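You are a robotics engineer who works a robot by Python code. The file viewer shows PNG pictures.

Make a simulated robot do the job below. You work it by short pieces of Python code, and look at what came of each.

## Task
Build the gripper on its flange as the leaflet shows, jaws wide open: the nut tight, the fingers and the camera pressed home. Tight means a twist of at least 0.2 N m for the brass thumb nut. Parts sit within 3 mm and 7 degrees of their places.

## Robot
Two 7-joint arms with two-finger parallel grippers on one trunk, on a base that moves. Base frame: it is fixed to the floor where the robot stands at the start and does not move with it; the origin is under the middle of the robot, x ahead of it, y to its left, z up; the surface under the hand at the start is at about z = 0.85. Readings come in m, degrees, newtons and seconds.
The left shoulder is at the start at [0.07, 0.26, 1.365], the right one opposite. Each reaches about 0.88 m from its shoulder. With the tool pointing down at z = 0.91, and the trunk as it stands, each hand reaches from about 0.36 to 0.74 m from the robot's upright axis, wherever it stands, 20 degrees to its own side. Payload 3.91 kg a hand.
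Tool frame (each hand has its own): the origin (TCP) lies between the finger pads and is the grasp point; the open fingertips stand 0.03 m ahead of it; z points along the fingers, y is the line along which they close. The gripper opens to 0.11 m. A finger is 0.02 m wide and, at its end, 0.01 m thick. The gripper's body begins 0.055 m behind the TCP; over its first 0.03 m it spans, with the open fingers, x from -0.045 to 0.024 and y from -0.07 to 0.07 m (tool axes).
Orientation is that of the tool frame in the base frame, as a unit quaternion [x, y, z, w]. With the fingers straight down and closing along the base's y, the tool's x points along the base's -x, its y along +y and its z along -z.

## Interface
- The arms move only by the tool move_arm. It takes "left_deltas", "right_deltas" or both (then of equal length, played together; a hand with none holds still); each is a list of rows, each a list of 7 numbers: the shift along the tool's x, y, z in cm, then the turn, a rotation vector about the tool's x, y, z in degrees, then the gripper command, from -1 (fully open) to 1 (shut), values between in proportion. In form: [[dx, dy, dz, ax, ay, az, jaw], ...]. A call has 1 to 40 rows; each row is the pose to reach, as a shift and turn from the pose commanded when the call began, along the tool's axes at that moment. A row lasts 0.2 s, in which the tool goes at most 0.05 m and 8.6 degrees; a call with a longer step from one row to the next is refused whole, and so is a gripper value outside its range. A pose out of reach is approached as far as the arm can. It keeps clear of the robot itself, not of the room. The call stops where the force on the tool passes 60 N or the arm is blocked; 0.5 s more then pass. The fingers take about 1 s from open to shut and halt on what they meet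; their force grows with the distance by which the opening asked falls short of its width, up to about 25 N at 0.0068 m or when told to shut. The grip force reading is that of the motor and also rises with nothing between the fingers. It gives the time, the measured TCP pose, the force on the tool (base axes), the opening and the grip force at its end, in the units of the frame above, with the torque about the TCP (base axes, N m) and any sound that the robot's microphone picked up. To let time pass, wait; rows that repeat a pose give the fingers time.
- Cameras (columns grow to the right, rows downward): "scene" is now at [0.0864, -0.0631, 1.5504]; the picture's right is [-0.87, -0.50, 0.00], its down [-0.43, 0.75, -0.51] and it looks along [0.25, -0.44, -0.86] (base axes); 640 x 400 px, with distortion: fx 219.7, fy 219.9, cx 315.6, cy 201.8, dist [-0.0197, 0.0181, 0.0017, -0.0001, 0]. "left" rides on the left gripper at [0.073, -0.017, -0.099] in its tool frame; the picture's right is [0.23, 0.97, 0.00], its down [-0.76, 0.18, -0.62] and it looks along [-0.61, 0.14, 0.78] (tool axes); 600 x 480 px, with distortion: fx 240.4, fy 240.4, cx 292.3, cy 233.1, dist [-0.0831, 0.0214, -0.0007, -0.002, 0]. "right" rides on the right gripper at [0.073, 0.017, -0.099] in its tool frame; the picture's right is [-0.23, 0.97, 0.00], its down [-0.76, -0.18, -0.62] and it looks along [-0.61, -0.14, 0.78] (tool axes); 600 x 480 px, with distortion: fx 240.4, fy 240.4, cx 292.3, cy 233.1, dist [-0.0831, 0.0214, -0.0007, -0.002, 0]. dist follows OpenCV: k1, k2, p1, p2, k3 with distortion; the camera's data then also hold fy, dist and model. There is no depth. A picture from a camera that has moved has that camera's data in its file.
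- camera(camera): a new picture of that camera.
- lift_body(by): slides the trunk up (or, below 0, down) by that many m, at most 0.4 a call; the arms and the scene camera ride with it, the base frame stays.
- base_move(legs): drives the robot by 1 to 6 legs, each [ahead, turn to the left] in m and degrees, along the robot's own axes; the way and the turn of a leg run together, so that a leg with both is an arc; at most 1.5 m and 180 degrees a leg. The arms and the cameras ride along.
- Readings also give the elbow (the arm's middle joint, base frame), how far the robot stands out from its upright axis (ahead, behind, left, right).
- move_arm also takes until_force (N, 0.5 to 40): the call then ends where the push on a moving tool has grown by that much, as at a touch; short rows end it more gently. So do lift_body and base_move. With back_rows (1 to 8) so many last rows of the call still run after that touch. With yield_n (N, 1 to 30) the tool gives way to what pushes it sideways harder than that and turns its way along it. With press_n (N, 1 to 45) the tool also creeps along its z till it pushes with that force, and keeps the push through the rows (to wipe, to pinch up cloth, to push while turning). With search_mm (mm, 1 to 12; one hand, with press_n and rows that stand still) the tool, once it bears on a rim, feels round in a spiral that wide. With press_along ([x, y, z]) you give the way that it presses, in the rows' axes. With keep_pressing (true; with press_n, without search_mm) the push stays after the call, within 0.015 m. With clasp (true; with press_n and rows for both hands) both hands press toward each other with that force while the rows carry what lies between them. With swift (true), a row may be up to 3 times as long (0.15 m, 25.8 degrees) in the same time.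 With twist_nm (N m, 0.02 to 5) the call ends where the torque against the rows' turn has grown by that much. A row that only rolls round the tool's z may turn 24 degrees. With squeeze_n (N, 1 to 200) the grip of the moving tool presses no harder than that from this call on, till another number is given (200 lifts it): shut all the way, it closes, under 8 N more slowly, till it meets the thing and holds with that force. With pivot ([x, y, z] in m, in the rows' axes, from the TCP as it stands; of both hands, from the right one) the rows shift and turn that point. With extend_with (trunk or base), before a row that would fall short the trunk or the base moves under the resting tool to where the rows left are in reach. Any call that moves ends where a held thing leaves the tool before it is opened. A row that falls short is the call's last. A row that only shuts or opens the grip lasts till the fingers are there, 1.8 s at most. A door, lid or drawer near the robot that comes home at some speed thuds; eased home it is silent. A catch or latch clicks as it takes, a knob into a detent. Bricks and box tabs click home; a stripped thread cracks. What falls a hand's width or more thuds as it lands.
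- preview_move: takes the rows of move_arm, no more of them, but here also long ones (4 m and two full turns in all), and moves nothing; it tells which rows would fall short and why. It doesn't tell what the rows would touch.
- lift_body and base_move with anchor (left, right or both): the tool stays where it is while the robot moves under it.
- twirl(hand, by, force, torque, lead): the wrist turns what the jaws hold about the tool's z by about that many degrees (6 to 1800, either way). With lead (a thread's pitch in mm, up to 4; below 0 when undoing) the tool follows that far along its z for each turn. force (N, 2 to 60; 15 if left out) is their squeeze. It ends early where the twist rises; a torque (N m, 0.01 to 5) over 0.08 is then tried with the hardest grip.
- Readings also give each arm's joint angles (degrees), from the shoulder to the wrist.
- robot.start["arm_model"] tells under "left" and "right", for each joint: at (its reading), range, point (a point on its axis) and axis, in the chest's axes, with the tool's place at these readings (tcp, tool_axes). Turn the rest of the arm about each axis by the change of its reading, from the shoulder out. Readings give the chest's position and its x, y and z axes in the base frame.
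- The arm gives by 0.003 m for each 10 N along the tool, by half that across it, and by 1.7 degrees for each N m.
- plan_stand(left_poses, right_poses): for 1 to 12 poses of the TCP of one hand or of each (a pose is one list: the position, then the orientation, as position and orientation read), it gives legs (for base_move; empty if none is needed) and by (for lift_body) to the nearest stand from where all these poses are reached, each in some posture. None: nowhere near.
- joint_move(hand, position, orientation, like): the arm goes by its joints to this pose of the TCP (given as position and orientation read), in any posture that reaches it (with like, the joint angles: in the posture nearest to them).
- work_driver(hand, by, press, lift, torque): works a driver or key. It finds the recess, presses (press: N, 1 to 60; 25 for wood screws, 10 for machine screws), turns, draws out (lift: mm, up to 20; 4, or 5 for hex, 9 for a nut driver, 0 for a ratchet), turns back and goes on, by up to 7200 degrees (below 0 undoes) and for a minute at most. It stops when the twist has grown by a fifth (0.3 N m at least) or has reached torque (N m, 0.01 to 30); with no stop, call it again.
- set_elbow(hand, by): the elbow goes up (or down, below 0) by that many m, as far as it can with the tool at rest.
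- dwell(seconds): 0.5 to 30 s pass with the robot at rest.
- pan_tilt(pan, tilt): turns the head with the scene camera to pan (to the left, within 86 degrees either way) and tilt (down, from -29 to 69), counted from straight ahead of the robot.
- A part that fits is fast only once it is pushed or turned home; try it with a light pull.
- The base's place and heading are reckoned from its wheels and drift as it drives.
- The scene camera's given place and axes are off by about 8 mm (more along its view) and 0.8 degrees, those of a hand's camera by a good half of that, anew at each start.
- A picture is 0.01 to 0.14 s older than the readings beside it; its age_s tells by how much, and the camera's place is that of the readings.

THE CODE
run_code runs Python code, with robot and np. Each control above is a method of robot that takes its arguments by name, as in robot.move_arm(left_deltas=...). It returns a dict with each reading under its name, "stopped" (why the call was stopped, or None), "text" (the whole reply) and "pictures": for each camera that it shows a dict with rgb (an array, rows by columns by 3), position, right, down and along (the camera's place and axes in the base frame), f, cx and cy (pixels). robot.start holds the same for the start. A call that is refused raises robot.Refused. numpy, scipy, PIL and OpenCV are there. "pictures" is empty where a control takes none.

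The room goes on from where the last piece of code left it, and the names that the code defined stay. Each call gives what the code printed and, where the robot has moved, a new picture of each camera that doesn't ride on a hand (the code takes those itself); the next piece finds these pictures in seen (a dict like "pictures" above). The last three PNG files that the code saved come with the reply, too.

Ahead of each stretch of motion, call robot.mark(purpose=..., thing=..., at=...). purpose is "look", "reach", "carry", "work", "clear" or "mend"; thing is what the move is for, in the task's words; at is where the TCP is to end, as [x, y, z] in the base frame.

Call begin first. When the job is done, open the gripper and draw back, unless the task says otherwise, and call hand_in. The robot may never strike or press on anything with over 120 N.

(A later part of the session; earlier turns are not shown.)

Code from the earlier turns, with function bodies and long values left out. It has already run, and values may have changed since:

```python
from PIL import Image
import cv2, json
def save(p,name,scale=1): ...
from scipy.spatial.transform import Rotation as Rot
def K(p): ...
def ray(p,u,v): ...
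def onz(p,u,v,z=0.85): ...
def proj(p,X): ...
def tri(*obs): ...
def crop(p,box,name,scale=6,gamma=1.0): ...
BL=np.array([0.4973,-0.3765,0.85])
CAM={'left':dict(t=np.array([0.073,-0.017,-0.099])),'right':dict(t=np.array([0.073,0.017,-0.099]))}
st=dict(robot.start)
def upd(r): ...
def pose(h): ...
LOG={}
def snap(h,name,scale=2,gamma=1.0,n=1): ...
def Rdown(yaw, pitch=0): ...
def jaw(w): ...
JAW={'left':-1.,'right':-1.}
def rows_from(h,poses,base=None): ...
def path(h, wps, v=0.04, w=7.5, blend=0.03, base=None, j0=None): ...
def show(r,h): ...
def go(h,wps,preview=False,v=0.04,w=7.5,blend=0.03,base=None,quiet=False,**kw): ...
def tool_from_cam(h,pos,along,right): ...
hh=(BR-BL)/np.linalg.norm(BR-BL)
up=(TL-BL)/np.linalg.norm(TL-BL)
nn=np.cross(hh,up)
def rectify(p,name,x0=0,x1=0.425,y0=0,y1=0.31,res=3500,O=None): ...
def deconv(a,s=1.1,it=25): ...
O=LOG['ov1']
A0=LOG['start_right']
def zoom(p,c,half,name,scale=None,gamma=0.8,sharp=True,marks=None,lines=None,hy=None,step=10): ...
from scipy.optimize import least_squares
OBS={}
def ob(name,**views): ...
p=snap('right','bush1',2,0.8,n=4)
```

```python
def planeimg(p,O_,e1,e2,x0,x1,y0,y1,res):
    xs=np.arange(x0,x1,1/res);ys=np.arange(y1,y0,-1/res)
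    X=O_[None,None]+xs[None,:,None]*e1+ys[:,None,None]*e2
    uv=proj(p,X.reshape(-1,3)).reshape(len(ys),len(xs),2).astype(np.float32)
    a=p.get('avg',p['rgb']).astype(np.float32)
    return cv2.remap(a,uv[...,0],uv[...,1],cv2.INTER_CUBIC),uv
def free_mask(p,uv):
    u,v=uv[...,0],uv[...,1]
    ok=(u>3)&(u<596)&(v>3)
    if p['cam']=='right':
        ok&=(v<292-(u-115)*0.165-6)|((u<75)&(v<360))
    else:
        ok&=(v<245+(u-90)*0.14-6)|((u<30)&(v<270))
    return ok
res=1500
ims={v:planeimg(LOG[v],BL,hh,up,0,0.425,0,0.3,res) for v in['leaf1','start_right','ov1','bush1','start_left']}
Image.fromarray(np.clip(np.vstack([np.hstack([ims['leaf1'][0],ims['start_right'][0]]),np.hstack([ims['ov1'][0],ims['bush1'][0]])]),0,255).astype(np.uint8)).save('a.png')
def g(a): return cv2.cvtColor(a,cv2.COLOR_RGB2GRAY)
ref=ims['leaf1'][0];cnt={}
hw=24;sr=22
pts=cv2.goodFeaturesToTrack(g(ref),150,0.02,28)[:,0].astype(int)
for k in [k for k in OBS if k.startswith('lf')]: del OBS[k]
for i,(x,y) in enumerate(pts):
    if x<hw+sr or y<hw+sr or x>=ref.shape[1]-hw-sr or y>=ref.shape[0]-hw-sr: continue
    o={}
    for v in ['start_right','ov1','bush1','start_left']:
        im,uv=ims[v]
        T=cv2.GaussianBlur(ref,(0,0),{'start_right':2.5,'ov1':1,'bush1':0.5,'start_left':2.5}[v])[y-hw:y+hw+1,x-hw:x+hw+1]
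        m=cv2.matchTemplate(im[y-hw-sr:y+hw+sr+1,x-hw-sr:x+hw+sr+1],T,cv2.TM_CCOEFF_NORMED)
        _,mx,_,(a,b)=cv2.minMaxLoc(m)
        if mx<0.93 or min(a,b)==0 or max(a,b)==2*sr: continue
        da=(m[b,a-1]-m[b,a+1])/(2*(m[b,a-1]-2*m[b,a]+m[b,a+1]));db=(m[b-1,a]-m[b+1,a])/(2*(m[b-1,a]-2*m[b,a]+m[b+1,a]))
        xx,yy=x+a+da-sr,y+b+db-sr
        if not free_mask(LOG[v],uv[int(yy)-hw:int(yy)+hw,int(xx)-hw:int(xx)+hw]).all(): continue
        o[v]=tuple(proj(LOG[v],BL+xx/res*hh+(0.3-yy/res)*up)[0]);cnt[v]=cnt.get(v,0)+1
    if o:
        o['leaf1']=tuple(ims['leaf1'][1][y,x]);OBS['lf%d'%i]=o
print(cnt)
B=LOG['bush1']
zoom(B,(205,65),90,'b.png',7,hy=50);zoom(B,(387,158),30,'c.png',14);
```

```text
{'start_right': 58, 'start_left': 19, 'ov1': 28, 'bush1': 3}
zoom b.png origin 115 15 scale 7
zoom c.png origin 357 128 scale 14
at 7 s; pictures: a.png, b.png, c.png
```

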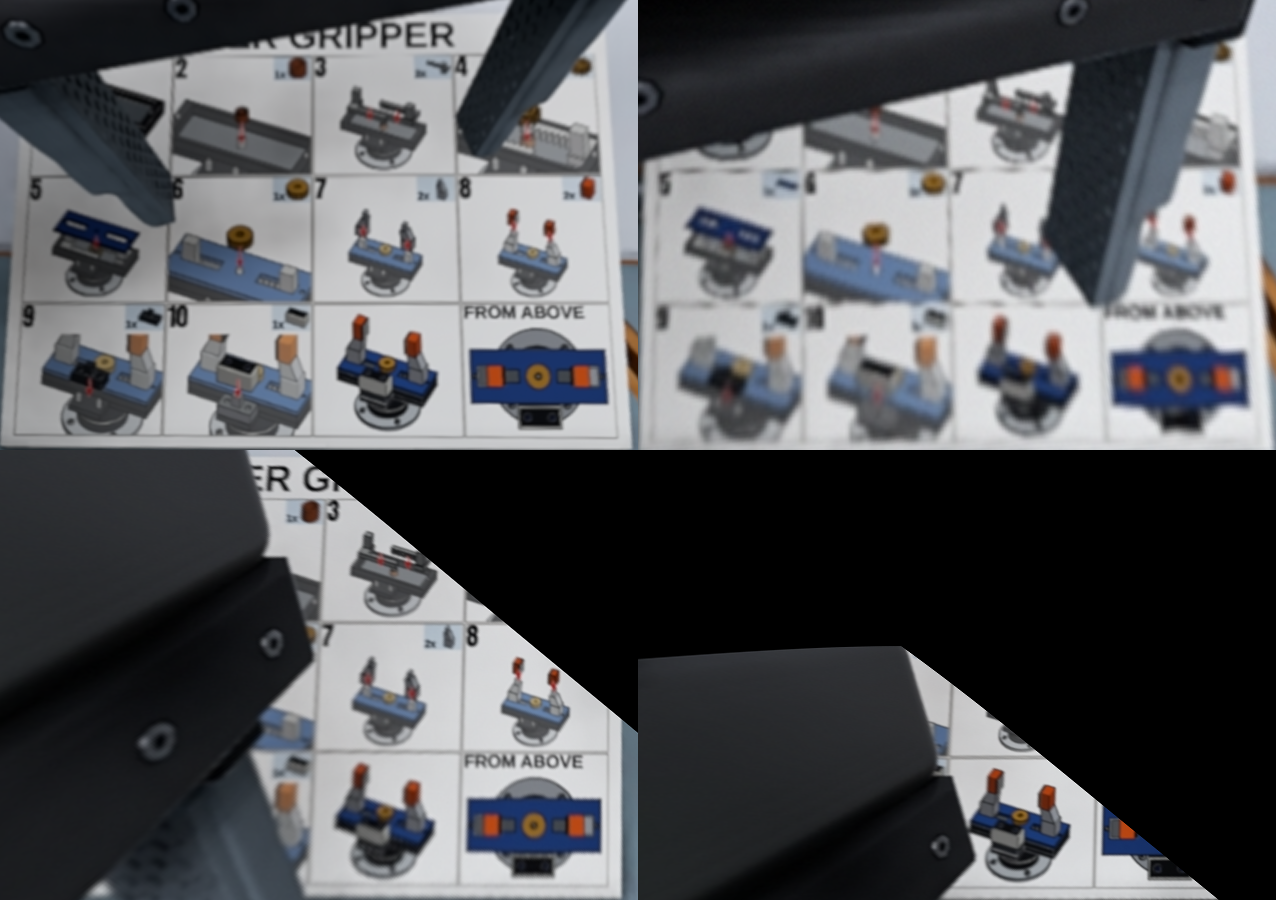

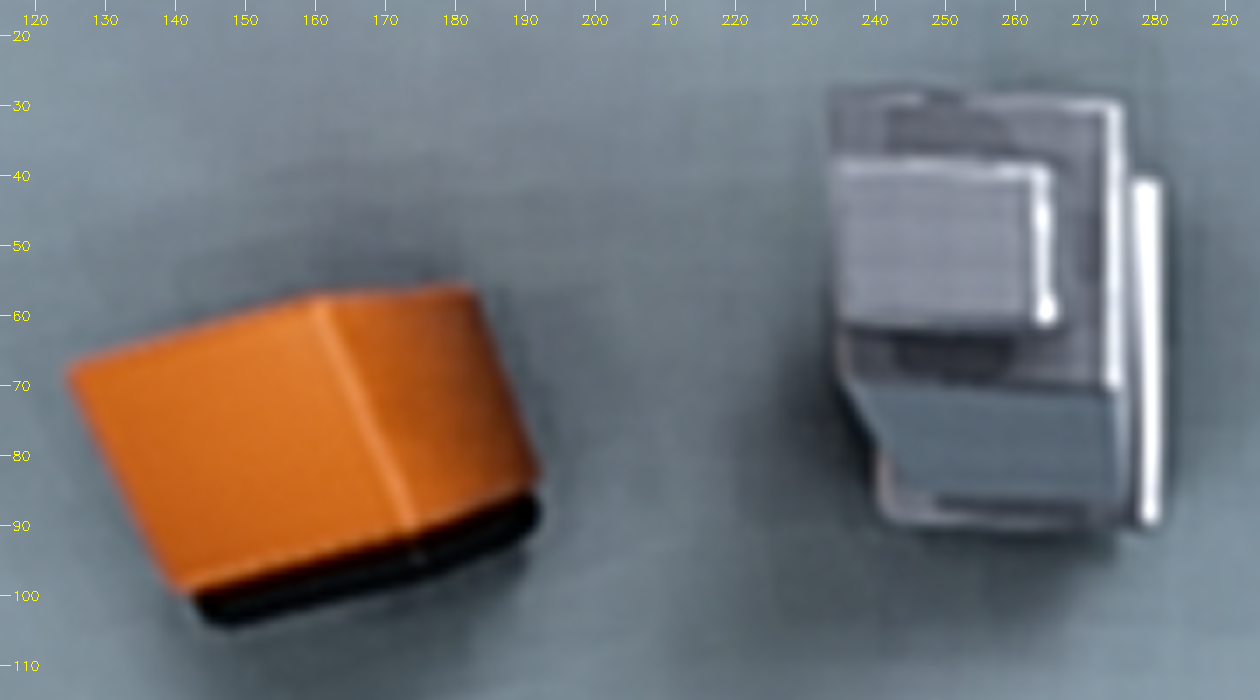

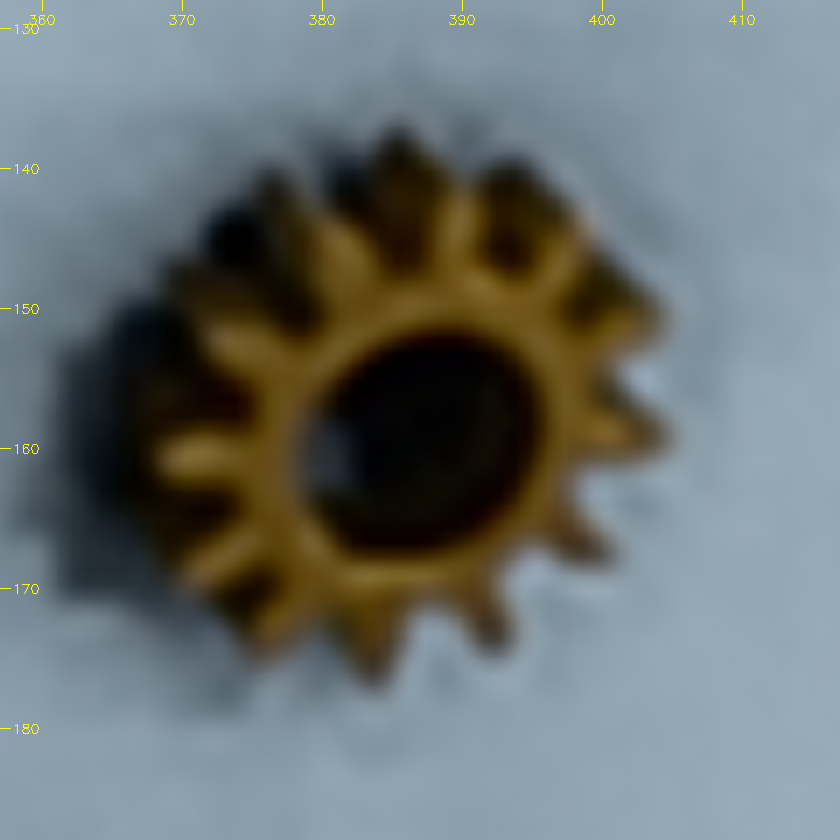

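```python
ob('bush',bush1=(291.7,173.4));ob('pl_c',bush1=(291.0,253.6));ob('pad_k1',bush1=(160.3,57.6));ob('pad_k2',bush1=(124.2,67.5))
ob('fin_top',bush1=(249.5,49.8));ob('pinion',bush1=(387.2,159.6),ov1=(347.6,127.1))
ob('pl_k1',bush1=(206.8,241.0));ob('pl_k4',bush1=(368.3,211.2),ov1=(339.2,160.2))
ob('post',start_right=(433.8,108),start_left=(152.2,119.2))
TN={'right':np.array([0.073,0.017,-0.0985]),'left':np.array([0.073,-0.017,-0.0985])}
def campose(p,mode='cam'):
    Rc=np.stack([p['right'],p['down'],p['along']],1);Rc=Rot.from_matrix(Rc)
    if mode=='cam' or p['cam']=='scene': return np.array(p['position']),Rc
    return p['tp']+p['tR'].apply(TN[p['cam']]),p['tR']*Rot.from_matrix(CAM[p['cam']]['R'])
def projf(p,c,Rm,X):
    x=(X-c)@Rm;a=x[:,0]/x[:,2];b=x[:,1]/x[:,2];k1,k2,p1,p2,_=p['dist'];r2=a*a+b*b;f=1+k1*r2+k2*r2*r2
    return np.stack([p['f']*(a*f+2*p1*a*b+p2*(r2+2*a*a))+p['cx'],p['fy']*(b*f+p1*(r2+2*b*b)+2*p2*a*b)+p['cy']],1)
def BA(mode='cam',sp=0.0005,sr=0.08,verbose=True,extra=None):
    names=[k for k,o in OBS.items() if len(o)>=2]
    views=sorted({v for k in names for v in OBS[k]})
    X0=np.array([tri(*[(LOG[v],*uv) for v,uv in OBS[k].items()])[0] for k in names])
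    idx={v:[i for i,k in enumerate(names) if v in OBS[k]] for v in views}
    uvs={v:np.array([OBS[names[i]][v] for i in idx[v]]) for v in views}
    sig={v:np.array([0.3 if names[i].startswith('lf') else 0.5 for i in idx[v]])[:,None] for v in views}
    base={v:campose(LOG[v],mode) for v in views};cams=['right','left']
    lf=[i for i,k in enumerate(names) if k.startswith('lf')]
    nv=len(views)
    def unpack(x): return x[:12].reshape(2,6),x[12:12+6*nv].reshape(nv,6),x[12+6*nv:15+6*nv],X0+x[15+6*nv:].reshape(-1,3)*1e-3
    def vp(m,dv,j,v):
        c,Rc=base[v];mm=m[cams.index(LOG[v]['cam'])]
        c2=c+Rc.apply(mm[:3]*1e-3)+dv[j,:3]*1e-3
        return c2,(Rot.from_rotvec(np.radians(dv[j,3:]))*Rc*Rot.from_rotvec(np.radians(mm[3:])))
    def f(x):
        m,dv,pl,X=unpack(x);out=[]
        for j,v in enumerate(views):
            c,Rc=vp(m,dv,j,v);out.append(((projf(LOG[v],c,Rc.as_matrix(),X[idx[v]])-uvs[v])/sig[v]).ravel())
        d=X[lf]-BL;out.append((d@nn-pl[0]*1e-3-pl[1]*1e-2*(d@hh)-pl[2]*1e-2*(d@up))/2e-4)
        out+= [(m[:,:3]/3).ravel(),(m[:,3:]/0.4).ravel(),(dv[:,:3]/(sp*1e3)).ravel(),(dv[:,3:]/sr).ravel()]
        if extra: out.append(extra(m))
        return np.concatenate(out)
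    s=least_squares(f,np.zeros(15+6*nv+3*len(names)),loss='soft_l1',f_scale=1.5,max_nfev=30)
    m,dv,pl,X=unpack(s.x);cov=np.linalg.pinv(s.jac.T@s.jac);sd=np.sqrt(np.diag(cov))
    if verbose:
        print(mode,'cost',round(s.cost,1),'n',len(s.fun))
        for i,c in enumerate(cams): print(' ',c,m[i],'sd',sd[6*i:6*i+6],'tool-frame dt',CAM[c]['R']@m[i,:3])
        for j,v in enumerate(views): print('  ',v,dv[j])
    return m,{v:vp(m,dv,j,v) for j,v in enumerate(views)},dict(zip(names,X))
for mode in['cam','tcp']:
    m,VP,PT=BA(mode)
    print({k:np.round(v,4) for k,v in PT.items() if not k.startswith('lf')})
```

```text
cam cost 34.1 n 517
  right [ 0.5371  1.6611 -3.8088  0.0547  0.512   0.3389] sd [0.994  1.315  0.9642 0.1438 0.1449 0.1519] tool-frame dt [ 0.9198  0.7605 -4.0158]
  left [ 1.3325 -0.2032 -0.1714  0.0742  0.1336 -0.2246] sd [2.4042 2.217  2.1628 0.2463 0.2374 0.1969] tool-frame dt [ 0.5614  1.2374 -0.0054]
   bush1 [ 0.4112 -0.116   0.069   0.0024 -0.0186 -0.0181]
   leaf1 [-0.0587 -0.0876 -0.3479  0.0248  0.0134 -0.0286]
   ov1 [-0.5541  0.2292  0.3606  0.0007  0.0203  0.0877]
   start_left [-0.0152  0.0329  0.0002 -0.0018  0.0026  0.0099]
   start_right [ 0.1625 -0.0506 -0.0788  0.0155 -0.0209 -0.0189]
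{'bush': array([ 0.2072, -0.6089,  0.859 ]), 'pl_c': array([ 0.2472, -0.5443,  0.8654]), 'pl_h1': array([ 0.1841, -0.5225,  0.8623]), 'pl_h2': array([ 0.3102, -0.5654,  0.8643]), 'pl_k1': array([ 0.3066, -0.594 ,  0.8608]), 'pl_k2': array([ 0.3244, -0.5417,  0.8637]), 'pl_k3': array([ 0.189 , -0.4949,  0.862 ]), 'pad_k1': array([ 0.2252, -0.7069,  0.8815]), 'pad_k2': array([ 0.2453, -0.7146,  0.8803]), 'fin_top': array([ 0.1817, -0.6831,  0.9137]), 'pinion': array([ 0.1419, -0.5837,  0.8618]), 'pl_k4': array([ 0.1698, -0.5488,  0.862 ]), 'post': array([ 0.3777, -0.2467,  0.9245])}
tcp cost 32.5 n 517
  right [ 2.3269  1.6252 -3.026  -0.0426  0.2232  0.3829] sd [0.9874 1.313  0.9501 0.1426 0.1401 0.1503] tool-frame dt [ 0.0669  2.4005 -3.3828]
  left [ 2.0247  0.3725  0.854   0.0831  0.1804 -0.2054] sd [2.5143 2.2187 2.194  0.2461 0.2427 0.1956] tool-frame dt [-0.3417  2.158   0.4408]
   bush1 [ 0.106  -0.0749  0.0331 -0.0083 -0.0201 -0.0128]
   leaf1 [-0.0826  0.0667 -0.0287  0.0143 -0.0189 -0.0201]
   ov1 [-0.2011  0.0247  0.2366  0.0023  0.0134  0.0004]
   start_left [ 0.0103  0.0552 -0.0118 -0.0002  0.0033  0.0104]
   start_right [ 0.1648 -0.072  -0.2281  0.0235  0.0048  0.0366]
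{'bush': array([ 0.2077, -0.609 ,  0.8578]), 'pl_c': array([ 0.2479, -0.5443,  0.8644]), 'pl_h1': array([ 0.1846, -0.5223,  0.8602]), 'pl_h2': array([ 0.3111, -0.5656,  0.8628]), 'pl_k1': array([ 0.3075, -0.5944,  0.8599]), 'pl_k2': array([ 0.3255, -0.5419,  0.8621]), 'pl_k3': array([ 0.1895, -0.4945,  0.8598]), 'pad_k1': array([ 0.2255, -0.7076,  0.8807]), 'pad_k2': array([ 0.2457, -0.7153,  0.8795]), 'fin_top': array([ 0.1819, -0.6836,  0.9126]), 'pinion': array([ 0.1423, -0.5847,  0.8626]), 'pl_k4': array([ 0.1701, -0.55  ,  0.8629]), 'post': array([ 0.3792, -0.2464,  0.9235])}
at 7 s; pictures: none, as the robot has not moved
```

```python
ims_=[zoom(LOG[v],c,20,None,10,gamma=0.6) for v,c in [('leaf1',(199,207)),('leaf1',(383,168)),('ov1',(226,200)),('ov1',(350,173)),('bush1',(255,195)),('bush1',(319,180))]]
Image.fromarray(np.vstack([np.hstack(ims_[0::2]),np.hstack(ims_[1::2])])).save('a.png')
zoom(B,(290,220),90,'b.png',7,hy=60,gamma=0.7);
```

```text
zoom None origin 179 187 scale 10
zoom None origin 363 148 scale 10
zoom None origin 206 180 scale 10
zoom None origin 330 153 scale 10
zoom None origin 235 175 scale 10
zoom None origin 299 160 scale 10
zoom b.png origin 200 160 scale 7
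at 7 s; pictures: a.png, b.png
```

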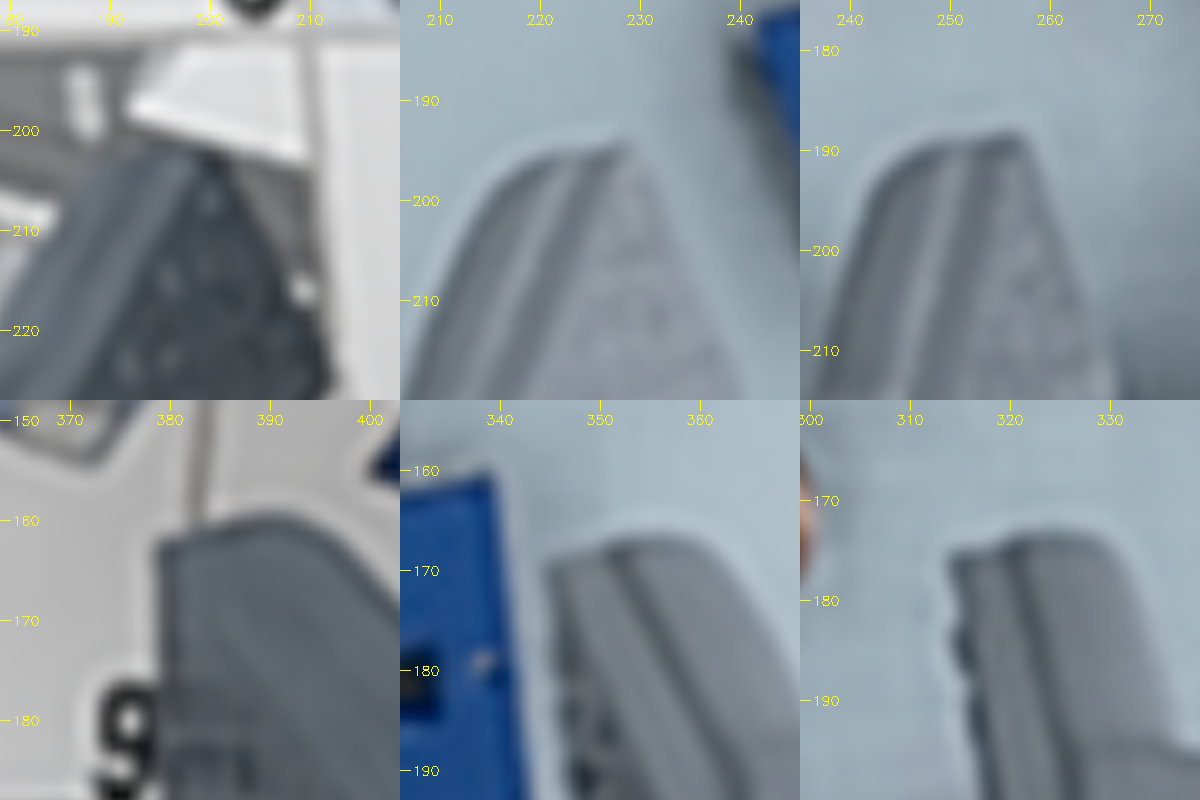

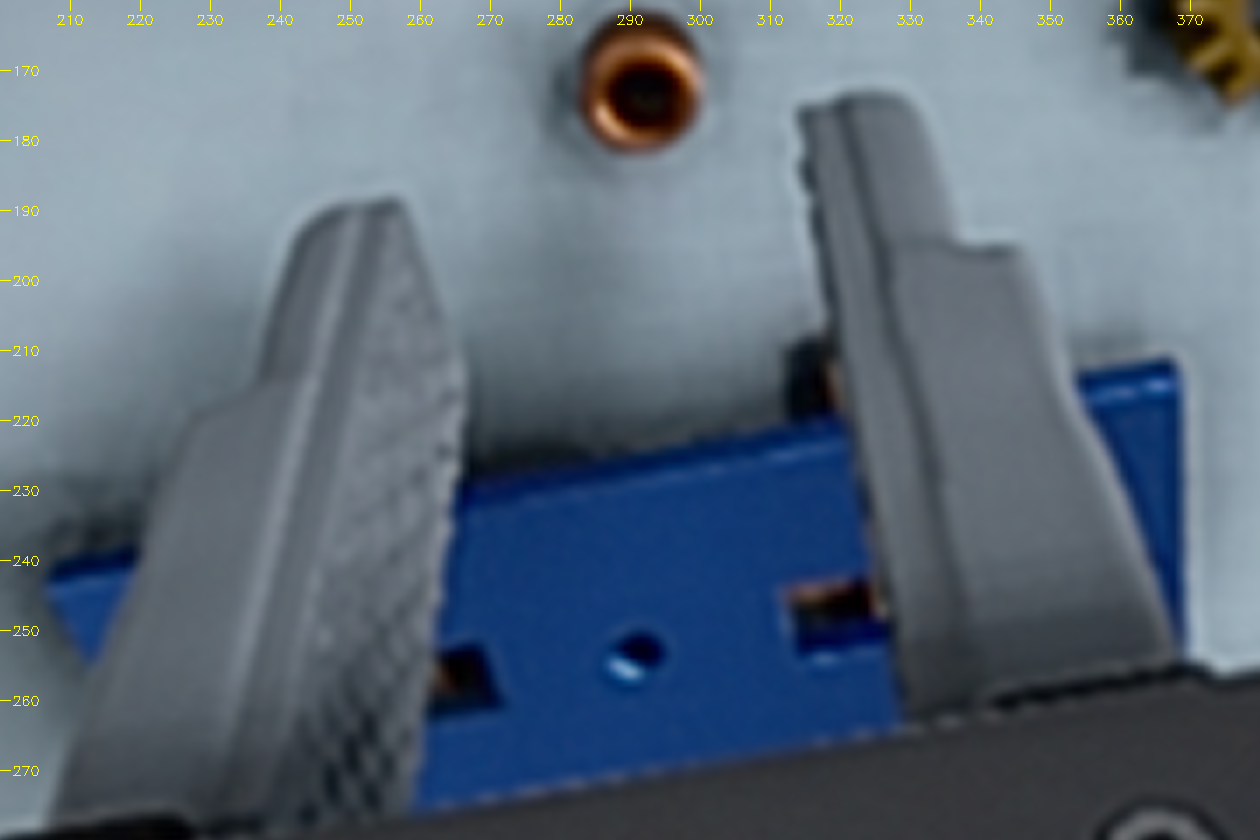

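```python
FT=[(0.11,-1,1,(201.0,201.3)),(0.11,1,1,(378.4,162.3)),(0.07,-1,1,(229.0,194.0)),(0.07,1,1,(344.5,169.0)),(0.034,-1,1,(257.5,187.8)),(0.034,1,1,(313.7,175.0)),
    (0.11,-1,-1,(212.5,225.5)),(0.034,-1,-1,(266.5,213.0)),(0.07,-1,-1,(240.0,218.5))]
def camtool(h,mm): 
    return TN[h]+CAM[h]['R']@(mm[:3]*1e-3),CAM[h]['R']@Rot.from_rotvec(np.radians(mm[3:])).as_matrix()
def ftres(mm,q):
    c,Rm=camtool('right',mm)
    X=np.array([[sx*q[0]*1e-3,s*(w/2+q[2]*1e-3),q[1]*1e-3] for w,s,sx,uv in FT])
    return (projf(O,c,Rm,X)-np.array([f[3] for f in FT])).ravel()
s=least_squares(lambda x:np.r_[ftres(x[:6],x[6:])/0.5,x[:3]/5,x[3:6]/0.5,(x[7]-30)/0.5],np.r_[np.zeros(6),9,30,0])
print(s.x,ftres(s.x[:6],s.x[6:]),CAM['right']['R']@s.x[:3])
qf=s.x[6:]
def extra(m):
    # profile out finger shape linearly
    r0=np.r_[ftres(m[0],qf)/0.6,(qf[1]-30)/0.7]
    J=np.stack([np.r_[ftres(m[0],qf+e)/0.6,((qf+e)[1]-30)/0.7]-r0 for e in np.eye(3)],1)
    return r0-J@np.linalg.lstsq(J,r0,rcond=None)[0]
for mode in['cam','tcp']:
    m,VP,PT=BA(mode,extra=extra)
    print({k:np.round(v,4) for k,v in PT.items() if not k.startswith('lf')})
```

```text
[ 1.1875  2.6742 -1.3874  0.2156  0.2407  0.4061  9.4946 30.0275  0.4423] [-0.8003 -0.2922  0.2336 -0.4547  0.5203  0.2588 -0.293   0.0473 -0.3155  0.2018  0.0903  0.5469  0.3241 -0.9853 -0.1446  0.3822  0.4308  0.2513] [-1.4675  0.8742 -2.751 ]
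cam cost 39.8 n 536
  right [ 0.5942  2.6565 -3.3145  0.0738  0.4571  0.4321] sd [0.3967 0.5197 0.7654 0.1304 0.1342 0.1185] tool-frame dt [-0.1516  0.5695 -4.248 ]
  left [ 0.7874  0.2688 -0.002  -0.0147  0.088  -0.1601] sd [2.2698 2.1398 2.1226 0.2322 0.2274 0.1857] tool-frame dt [-0.0249  0.8147 -0.1673]
   bush1 [ 0.4982 -0.217   0.2625  0.0003 -0.042  -0.0244]
   leaf1 [-0.0405  0.0369 -0.6246  0.0209  0.04   -0.0239]
   ov1 [-0.4877  0.183   0.43    0.0064  0.0098  0.0733]
   start_left [ 0.0007  0.0226  0.0047 -0.0009 -0.0008  0.007 ]
   start_right [ 0.0686  0.0449 -0.0747  0.0426 -0.0124 -0.0046]
{'bush': array([ 0.2078, -0.6083,  0.8598]), 'pl_c': array([ 0.2479, -0.5439,  0.8662]), 'pl_h1': array([ 0.1849, -0.522 ,  0.8633]), 'pl_h2': array([ 0.3107, -0.5651,  0.8651]), 'pl_k1': array([ 0.3071, -0.5936,  0.8616]), 'pl_k2': array([ 0.325 , -0.5414,  0.8645]), 'pl_k3': array([ 0.1898, -0.4945,  0.863 ]), 'pad_k1': array([ 0.2256, -0.7062,  0.8823]), 'pad_k2': array([ 0.2457, -0.7139,  0.881 ]), 'fin_top': array([ 0.1822, -0.6822,  0.9145]), 'pinion': array([ 0.1426, -0.5828,  0.8621]), 'pl_k4': array([ 0.1706, -0.5479,  0.8624]), 'post': array([ 0.3786, -0.2469,  0.9253])}
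tcp cost 38.4 n 536
  right [ 1.305   2.0262 -2.424  -0.0892  0.2059  0.4775] sd [0.3829 0.5069 0.7346 0.1279 0.1313 0.1189] tool-frame dt [-0.3719  1.2493 -3.1596]
  left [ 0.9833  0.5142  1.1393 -0.0081  0.115  -0.1585] sd [2.3004 2.1557 2.1755 0.2322 0.231  0.1858] tool-frame dt [-0.8591  1.209   0.5742]
   bush1 [-0.0224 -0.1574  0.3289 -0.0099 -0.0428 -0.0183]
   leaf1 [ 0.1086  0.2554 -0.2491  0.0312 -0.0123 -0.0083]
   ov1 [-0.3238 -0.087   0.2967 -0.0097  0.017  -0.0109]
   start_left [ 0.0234  0.0329 -0.0152 -0.0002 -0.0004  0.0076]
   start_right [ 0.195  -0.0342 -0.3614  0.0524 -0.0001  0.0612]
{'bush': array([ 0.2087, -0.6092,  0.8586]), 'pl_c': array([ 0.2489, -0.5447,  0.8652]), 'pl_h1': array([ 0.1858, -0.5226,  0.8612]), 'pl_h2': array([ 0.3119, -0.566 ,  0.8636]), 'pl_k1': array([ 0.3082, -0.5947,  0.8606]), 'pl_k2': array([ 0.3262, -0.5423,  0.863 ]), 'pl_k3': array([ 0.1907, -0.495 ,  0.8609]), 'pad_k1': array([ 0.2263, -0.7074,  0.8814]), 'pad_k2': array([ 0.2464, -0.7151,  0.8802]), 'fin_top': array([ 0.1829, -0.6834,  0.9134]), 'pinion': array([ 0.1435, -0.5845,  0.8627]), 'pl_k4': array([ 0.1714, -0.5499,  0.8632]), 'post': array([ 0.3801, -0.2474,  0.924 ])}
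at 7 s; pictures: none, as the robot has not moved
```

```python
MM={'right':m[0].copy(),'left':m[1].copy()}
def cal(p):
    if isinstance(p,str): p=LOG[p]
    q=dict(p);c,Rm=camtool(p['cam'],MM[p['cam']])
    q['position']=p['tp']+p['tR'].apply(c);Rw=p['tR'].as_matrix()@Rm
    q['right'],q['down'],q['along']=Rw.T
    return q
tgt=np.array([0.2087,-0.6092,0.0]);Rb=Rdown(72);j=jaw(0.028)
ps=[(tgt+[0,0,z],Rb,j) for z in [0.912,0.898,0.890,0.886,0.883,0.880,0.877,0.874]]
rows=rows_from('right',ps)+[[0,0,-0.25,0,0,0,j]]
r=upd(robot.move_arm(right_deltas=rows,until_force=2.5,back_rows=1));JAW['right']=j;show(r,'right')
p=snap('right','bush2',0,n=2);zoom(p,(290,200),70,'a.png',7,marks=proj(cal(p),[p['tp']+p['tR'].apply([0,0,0.03]),p['tp']+p['tR'].apply([0,0,0.022])]));
```

```text
Traceback (most recent call last):
  File "code16", line 12, in <module>
    r=upd(robot.move_arm(right_deltas=rows,until_force=2.5,back_rows=1));JAW['right']=j;show(r,'right')
          ~~~~~~~~~~~~~~^^^^^^^^^^^^^^^^^^^^^^^^^^^^^^^^^^^^^^^^^^^^^^^
Refused: row 9 steps farther than a row can; nothing moved
at 7 s; pictures: scene
```

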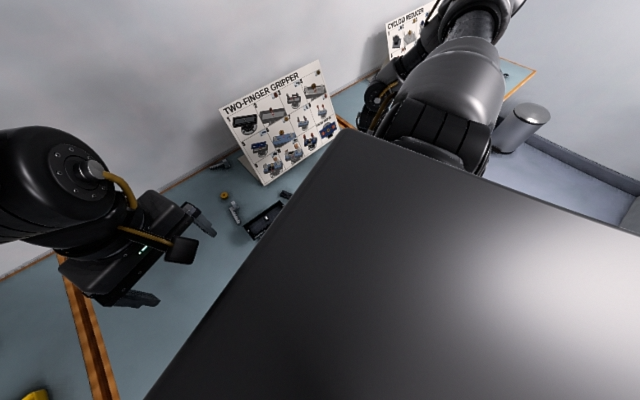

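```python
ps=[(tgt+[0,0,z],Rb,j) for z in [0.912,0.898,0.890,0.886,0.883,0.880,0.877,0.874,0.8765]]
rows=rows_from('right',ps)
r=upd(robot.move_arm(right_deltas=rows,until_force=2.5,back_rows=1));JAW['right']=j;show(r,'right')
p=snap('right','bush2',0,n=2);zoom(p,(290,200),70,'a.png',7,marks=proj(cal(p),[p['tp']+p['tR'].apply([0,0,0.03]),p['tp']+p['tR'].apply([0,0,0.022])]));
```

```text
stopped: None | t 11.2
  position [0.2083, -0.6081, 0.8822];  orientation [-0.588, 0.809, 0.001, -0.001];  contact_force [-1.1, -0.2, 0.5];  ft_torque [-0.03, 0.0, -0.02];  gripper_width 0.0284;  finger_force 0.0;  joint angles [1.4, 91.3, -59.2, 103.1, -32.8, -9.8, 25.1];
  > right joints allow a turn about the tool's z of: [140.0, -190.0]
  > a touch in row 8; it went on from row 9
zoom a.png origin 220 130 scale 7
at 11 s; pictures: scene, a.png
```

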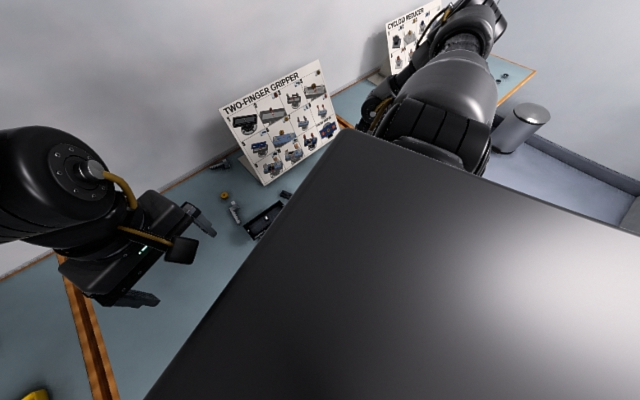

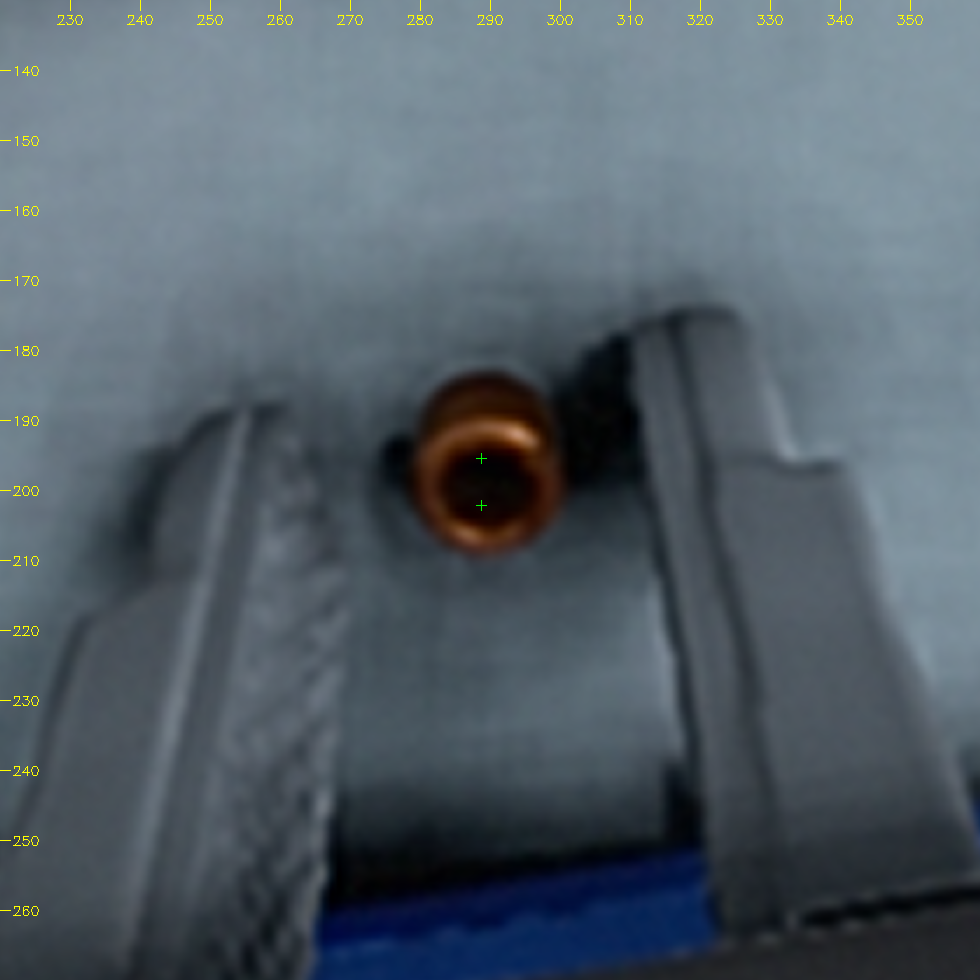

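```python
def grip(h,j=1.0,sq=None):
    kw={} if sq is None else dict(squeeze_n=sq)
    r=upd(robot.move_arm(**{h+'_deltas':[[0,0,0,0,0,0,j]]},**kw));JAW[h]=j;show(r,h);return r
grip('right',1.0,15)
p=snap('right','bush3',0,n=2);zoom(p,(290,200),40,'a.png',10);
if 0.007<st['right_gripper_width']<0.016:
    robot.mark(purpose='carry',thing='bush',at=[0.380,-0.247,0.945])
    go('right',[((0.215,-0.60,0.97),Rdown(68),1),((0.355,-0.285,1.02),Rdown(20),1)])
    p=snap('right','h1',2,0.7,n=4)
```

```text
stopped: None | t 12.3
  position [0.2086, -0.6085, 0.8819];  orientation [-0.588, 0.809, 0.002, 0.002];  contact_force [0.0, 0.0, -0.4];  ft_torque [0.0, 0.02, -0.01];  gripper_width 0.0118;  finger_force 13.8;  joint angles [1.3, 91.3, -59.3, 102.9, -32.3, -9.4, 24.9];
  > right joints allow a turn about the tool's z of: [140.0, -190.0]
zoom a.png origin 250 160 scale 10
stopped: None | t 15.8
  position [0.3549, -0.2855, 1.0214];  orientation [-0.174, 0.985, -0.002, 0.001];  contact_force [-0.6, -0.7, -0.4];  ft_torque [0.01, 0.0, -0.04];  gripper_width 0.0113;  finger_force 13.2;  joint angles [89.5, 45.1, -110.3, 136.5, -76.0, -15.3, 159.6];
  > right joints allow a turn about the tool's z of: [10.0, -330.0]
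at 16 s; pictures: scene, a.png, h1.png
```

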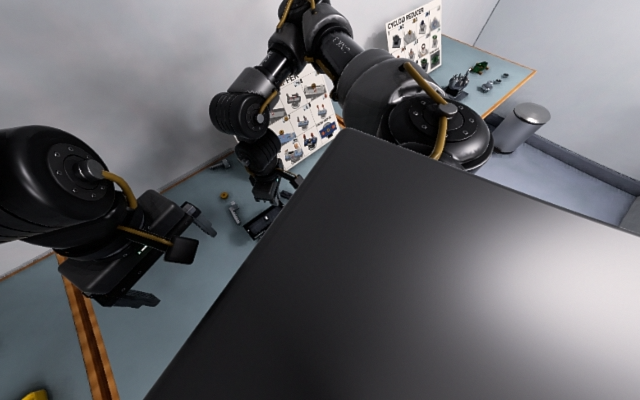

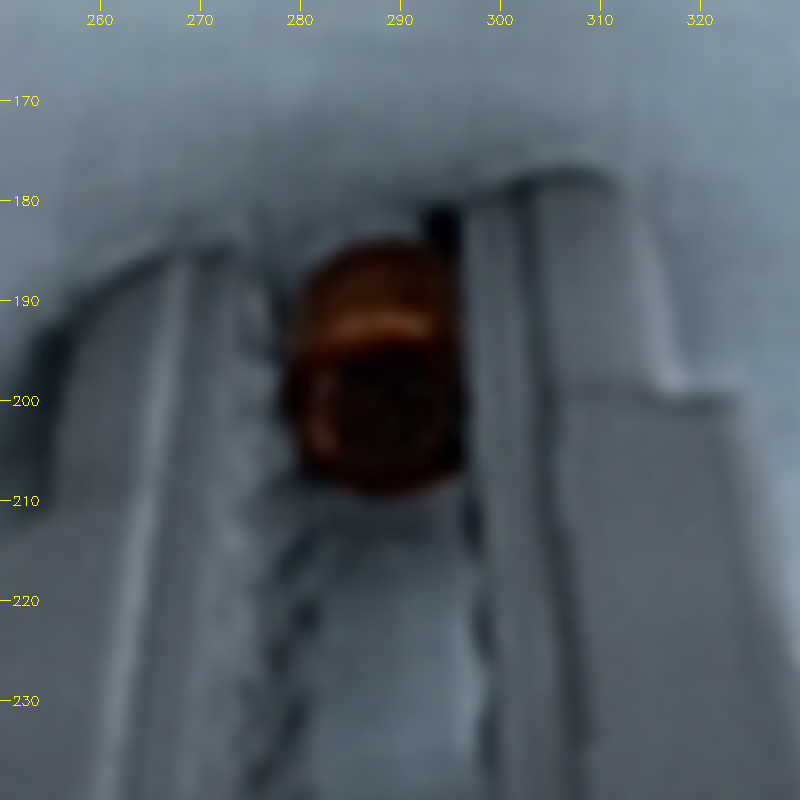

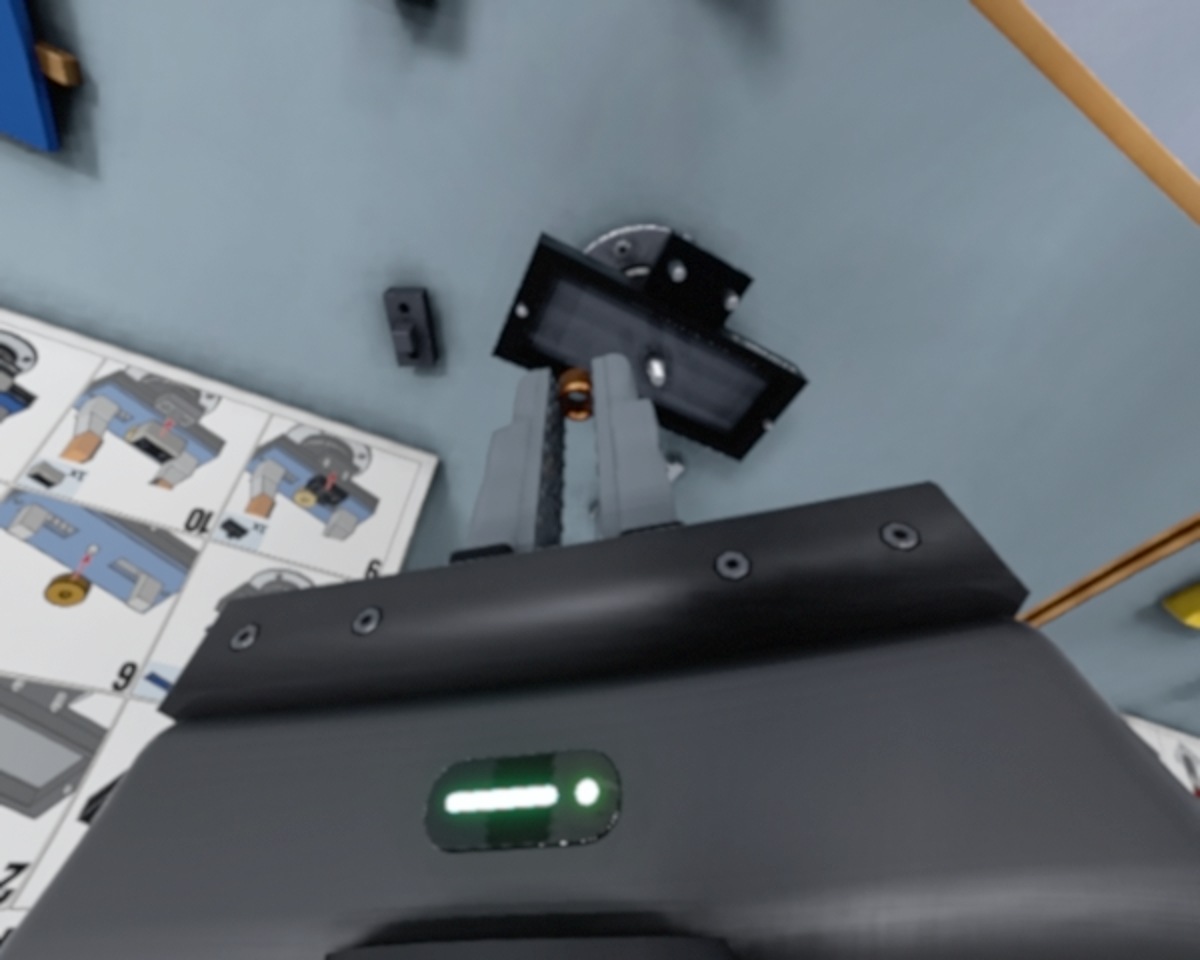

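```python
H1=LOG['h1']
zoom(H1,(325,170),85,'a.png',8,hy=65,gamma=0.5);
zoom(A0,(432,100),55,'b.png',11,hy=40,gamma=0.5);
zoom(LOG['start_left'],(157,115),55,'c.png',11,hy=45,gamma=0.45);
```

```text
zoom a.png origin 240 105 scale 8
zoom b.png origin 377 60 scale 11
zoom c.png origin 102 70 scale 11
at 16 s; pictures: a.png, b.png, c.png
```

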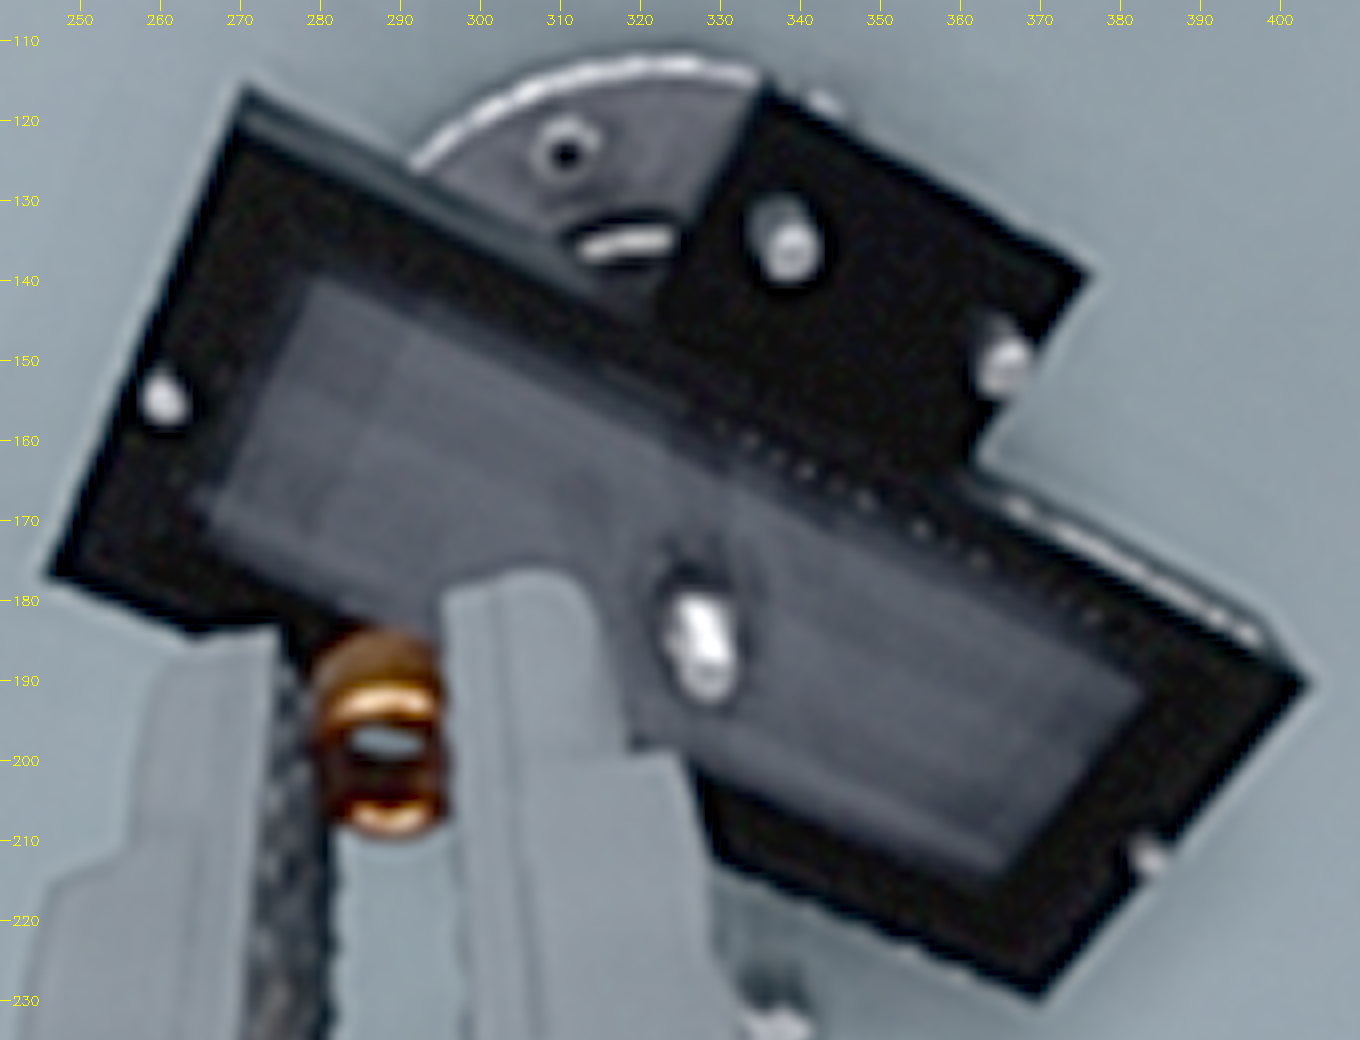

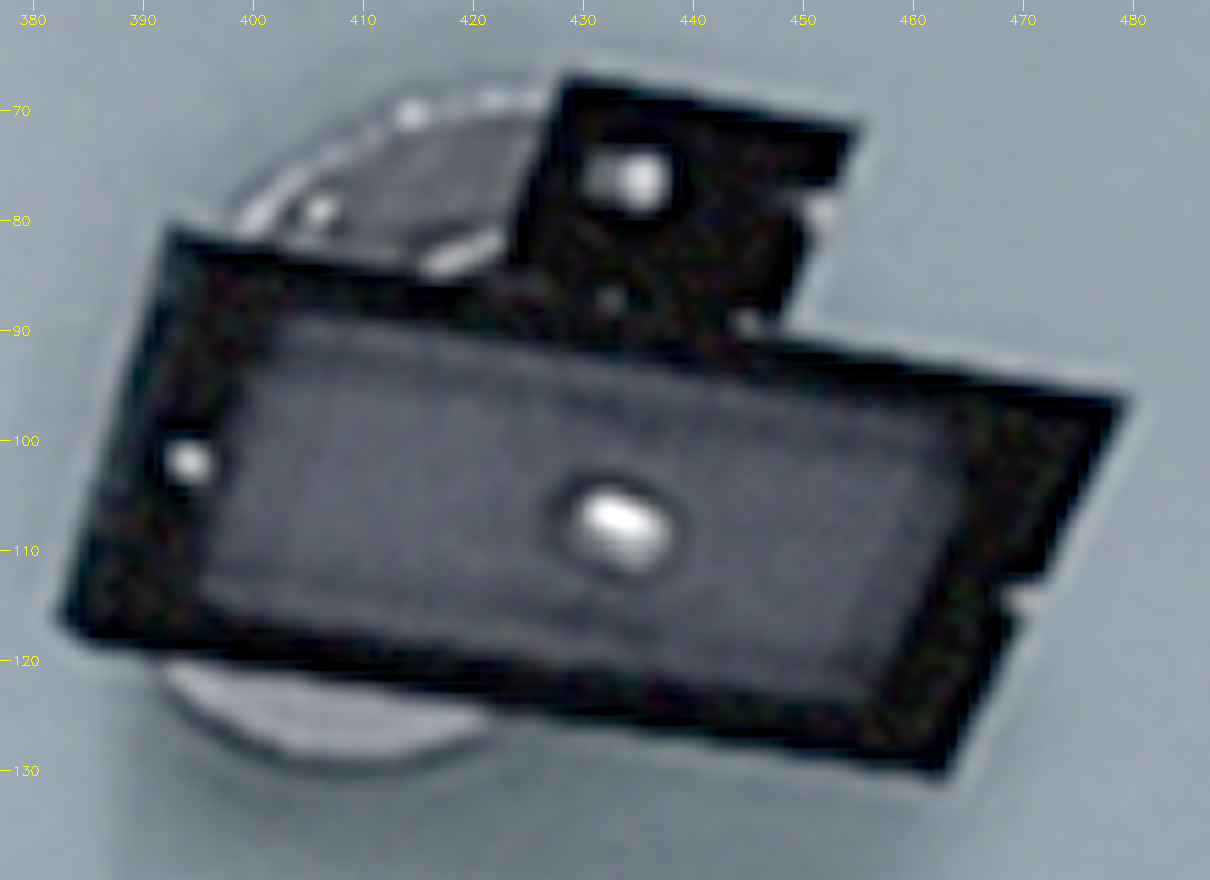

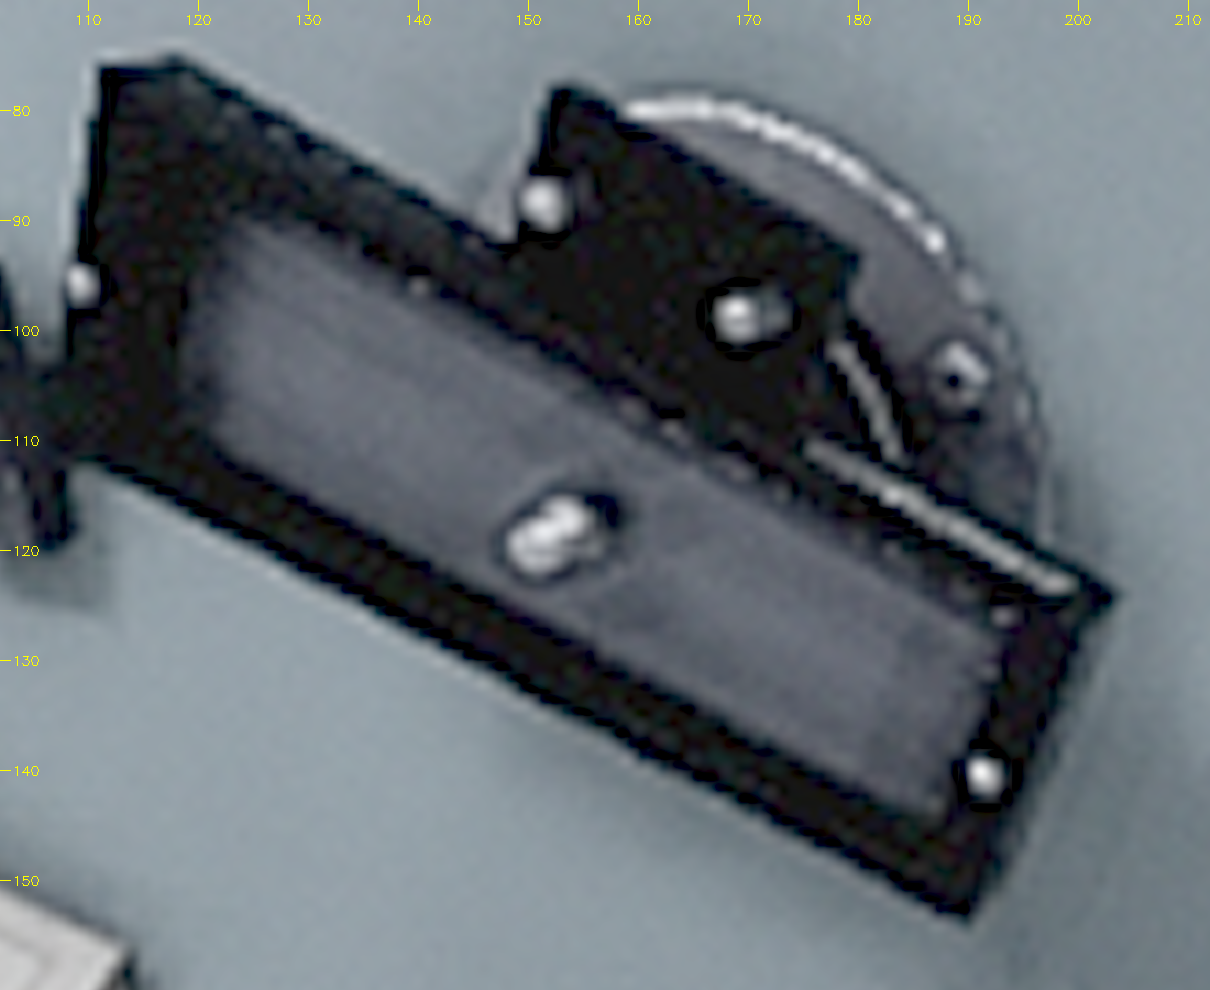

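```python
OBS['post']=dict(h1=(328.5,188.8),start_right=(434.8,108.8),start_left=(150.3,119.8))
ob('dowR',h1=(260.6,155.0),start_right=(394.3,102.1),start_left=(109.3,95.7))
ob('dowL',h1=(383.7,212.3),start_right=(470.3,114.8),start_left=(191.5,140.4))
ob('spR',h1=(338.9,136.5),start_right=(435.6,76.3),start_left=(151.0,88.3))
ob('spL',h1=(365.8,150.9),start_right=(451.4,79.3),start_left=(168.9,98.6))
ob('cNL',h1=(404.6,190.3),start_right=(480.3,95.7),start_left=(200.5,126.5))
ob('cFL',h1=(370.3,230.6),start_right=(463.3,131.6),start_left=(189.8,154.0))
ob('cFR',h1=(245.2,177.3),start_right=(384.6,118.8))
ob('shL',h1=(377.4,139.2),start_right=(456.0,70.8))
ob('bolt1',h1=(310.8,124.0),start_right=(406.5,79.8))
for k in['post','dowR','dowL','spR','spL','cNL','cFL','cFR','shL','bolt1']:
    print(k,*tri(*[(cal(v),*uv) for v,uv in OBS[k].items()]))
c=cal('h1')
for z in [0.903,0.907]:
    F=[onz(c,*uv,z) for uv in [(279,139),(383.5,191.5),(365,214),(264.5,170)]]
    print(z,np.array(F),[np.linalg.norm(F[i]-F[(i+1)%4]) for i in range(4)])
```

```text
post [ 0.38   -0.2479  0.9288] [array([-0.9,  0.3]), array([ 0.4, -0.3]), array([ 0.2, -0. ])]
dowR [ 0.3579 -0.3105  0.9235] [array([-0.8,  0.7]), array([ 0.2, -0.5]), array([0.3, 0.1])]
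dowL [ 0.4026 -0.1847  0.9228] [array([-0.7,  0.4]), array([ 0.3, -0.7]), array([0.1, 0.2])]
spR [ 0.3354 -0.2468  0.9199] [array([-0.6,  0.2]), array([ 0.3, -0.5]), array([0.1, 0.2])]
spL [ 0.3448 -0.2208  0.9185] [array([-1.1,  0.1]), array([ 0.6, -0.4]), array([0.2, 0.1])]
cNL [ 0.3773 -0.1712  0.9191] [array([-0.9,  0.3]), array([ 0.5, -0.6]), array([0.1, 0.2])]
cFL [ 0.4297 -0.1892  0.9189] [array([-0.7,  0.3]), array([ 0.3, -0.9]), array([0.1, 0.5])]
cFR [ 0.383 -0.324  0.916] [array([-0.1, -0.2]), array([0.1, 0.1])]
shL [ 0.3383 -0.2057  0.9002] [array([0. , 0.1]), array([ 0. , -0.1])]
bolt1 [ 0.3443 -0.2638  0.8514] [array([ 0. , -0.2]), array([0.1, 0.1])]
0.903 [[ 0.3484 -0.2957  0.903 ]
 [ 0.3888 -0.1828  0.903 ]
 [ 0.4187 -0.1939  0.903 ]
 [ 0.3798 -0.3072  0.903 ]] [np.float64(0.11986529277962951), np.float64(0.03188895014080165), np.float64(0.1198032878209462), np.float64(0.033429490210547044)]
0.907 [[ 0.3472 -0.2956  0.907 ]
 [ 0.3868 -0.1848  0.907 ]
 [ 0.4162 -0.1957  0.907 ]
 [ 0.378  -0.3069  0.907 ]] [np.float64(0.11768481242007481), np.float64(0.031308855370610914), np.float64(0.11762393539919122), np.float64(0.03282137133690411)]
at 16 s; pictures: none, as the robot has not moved
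```

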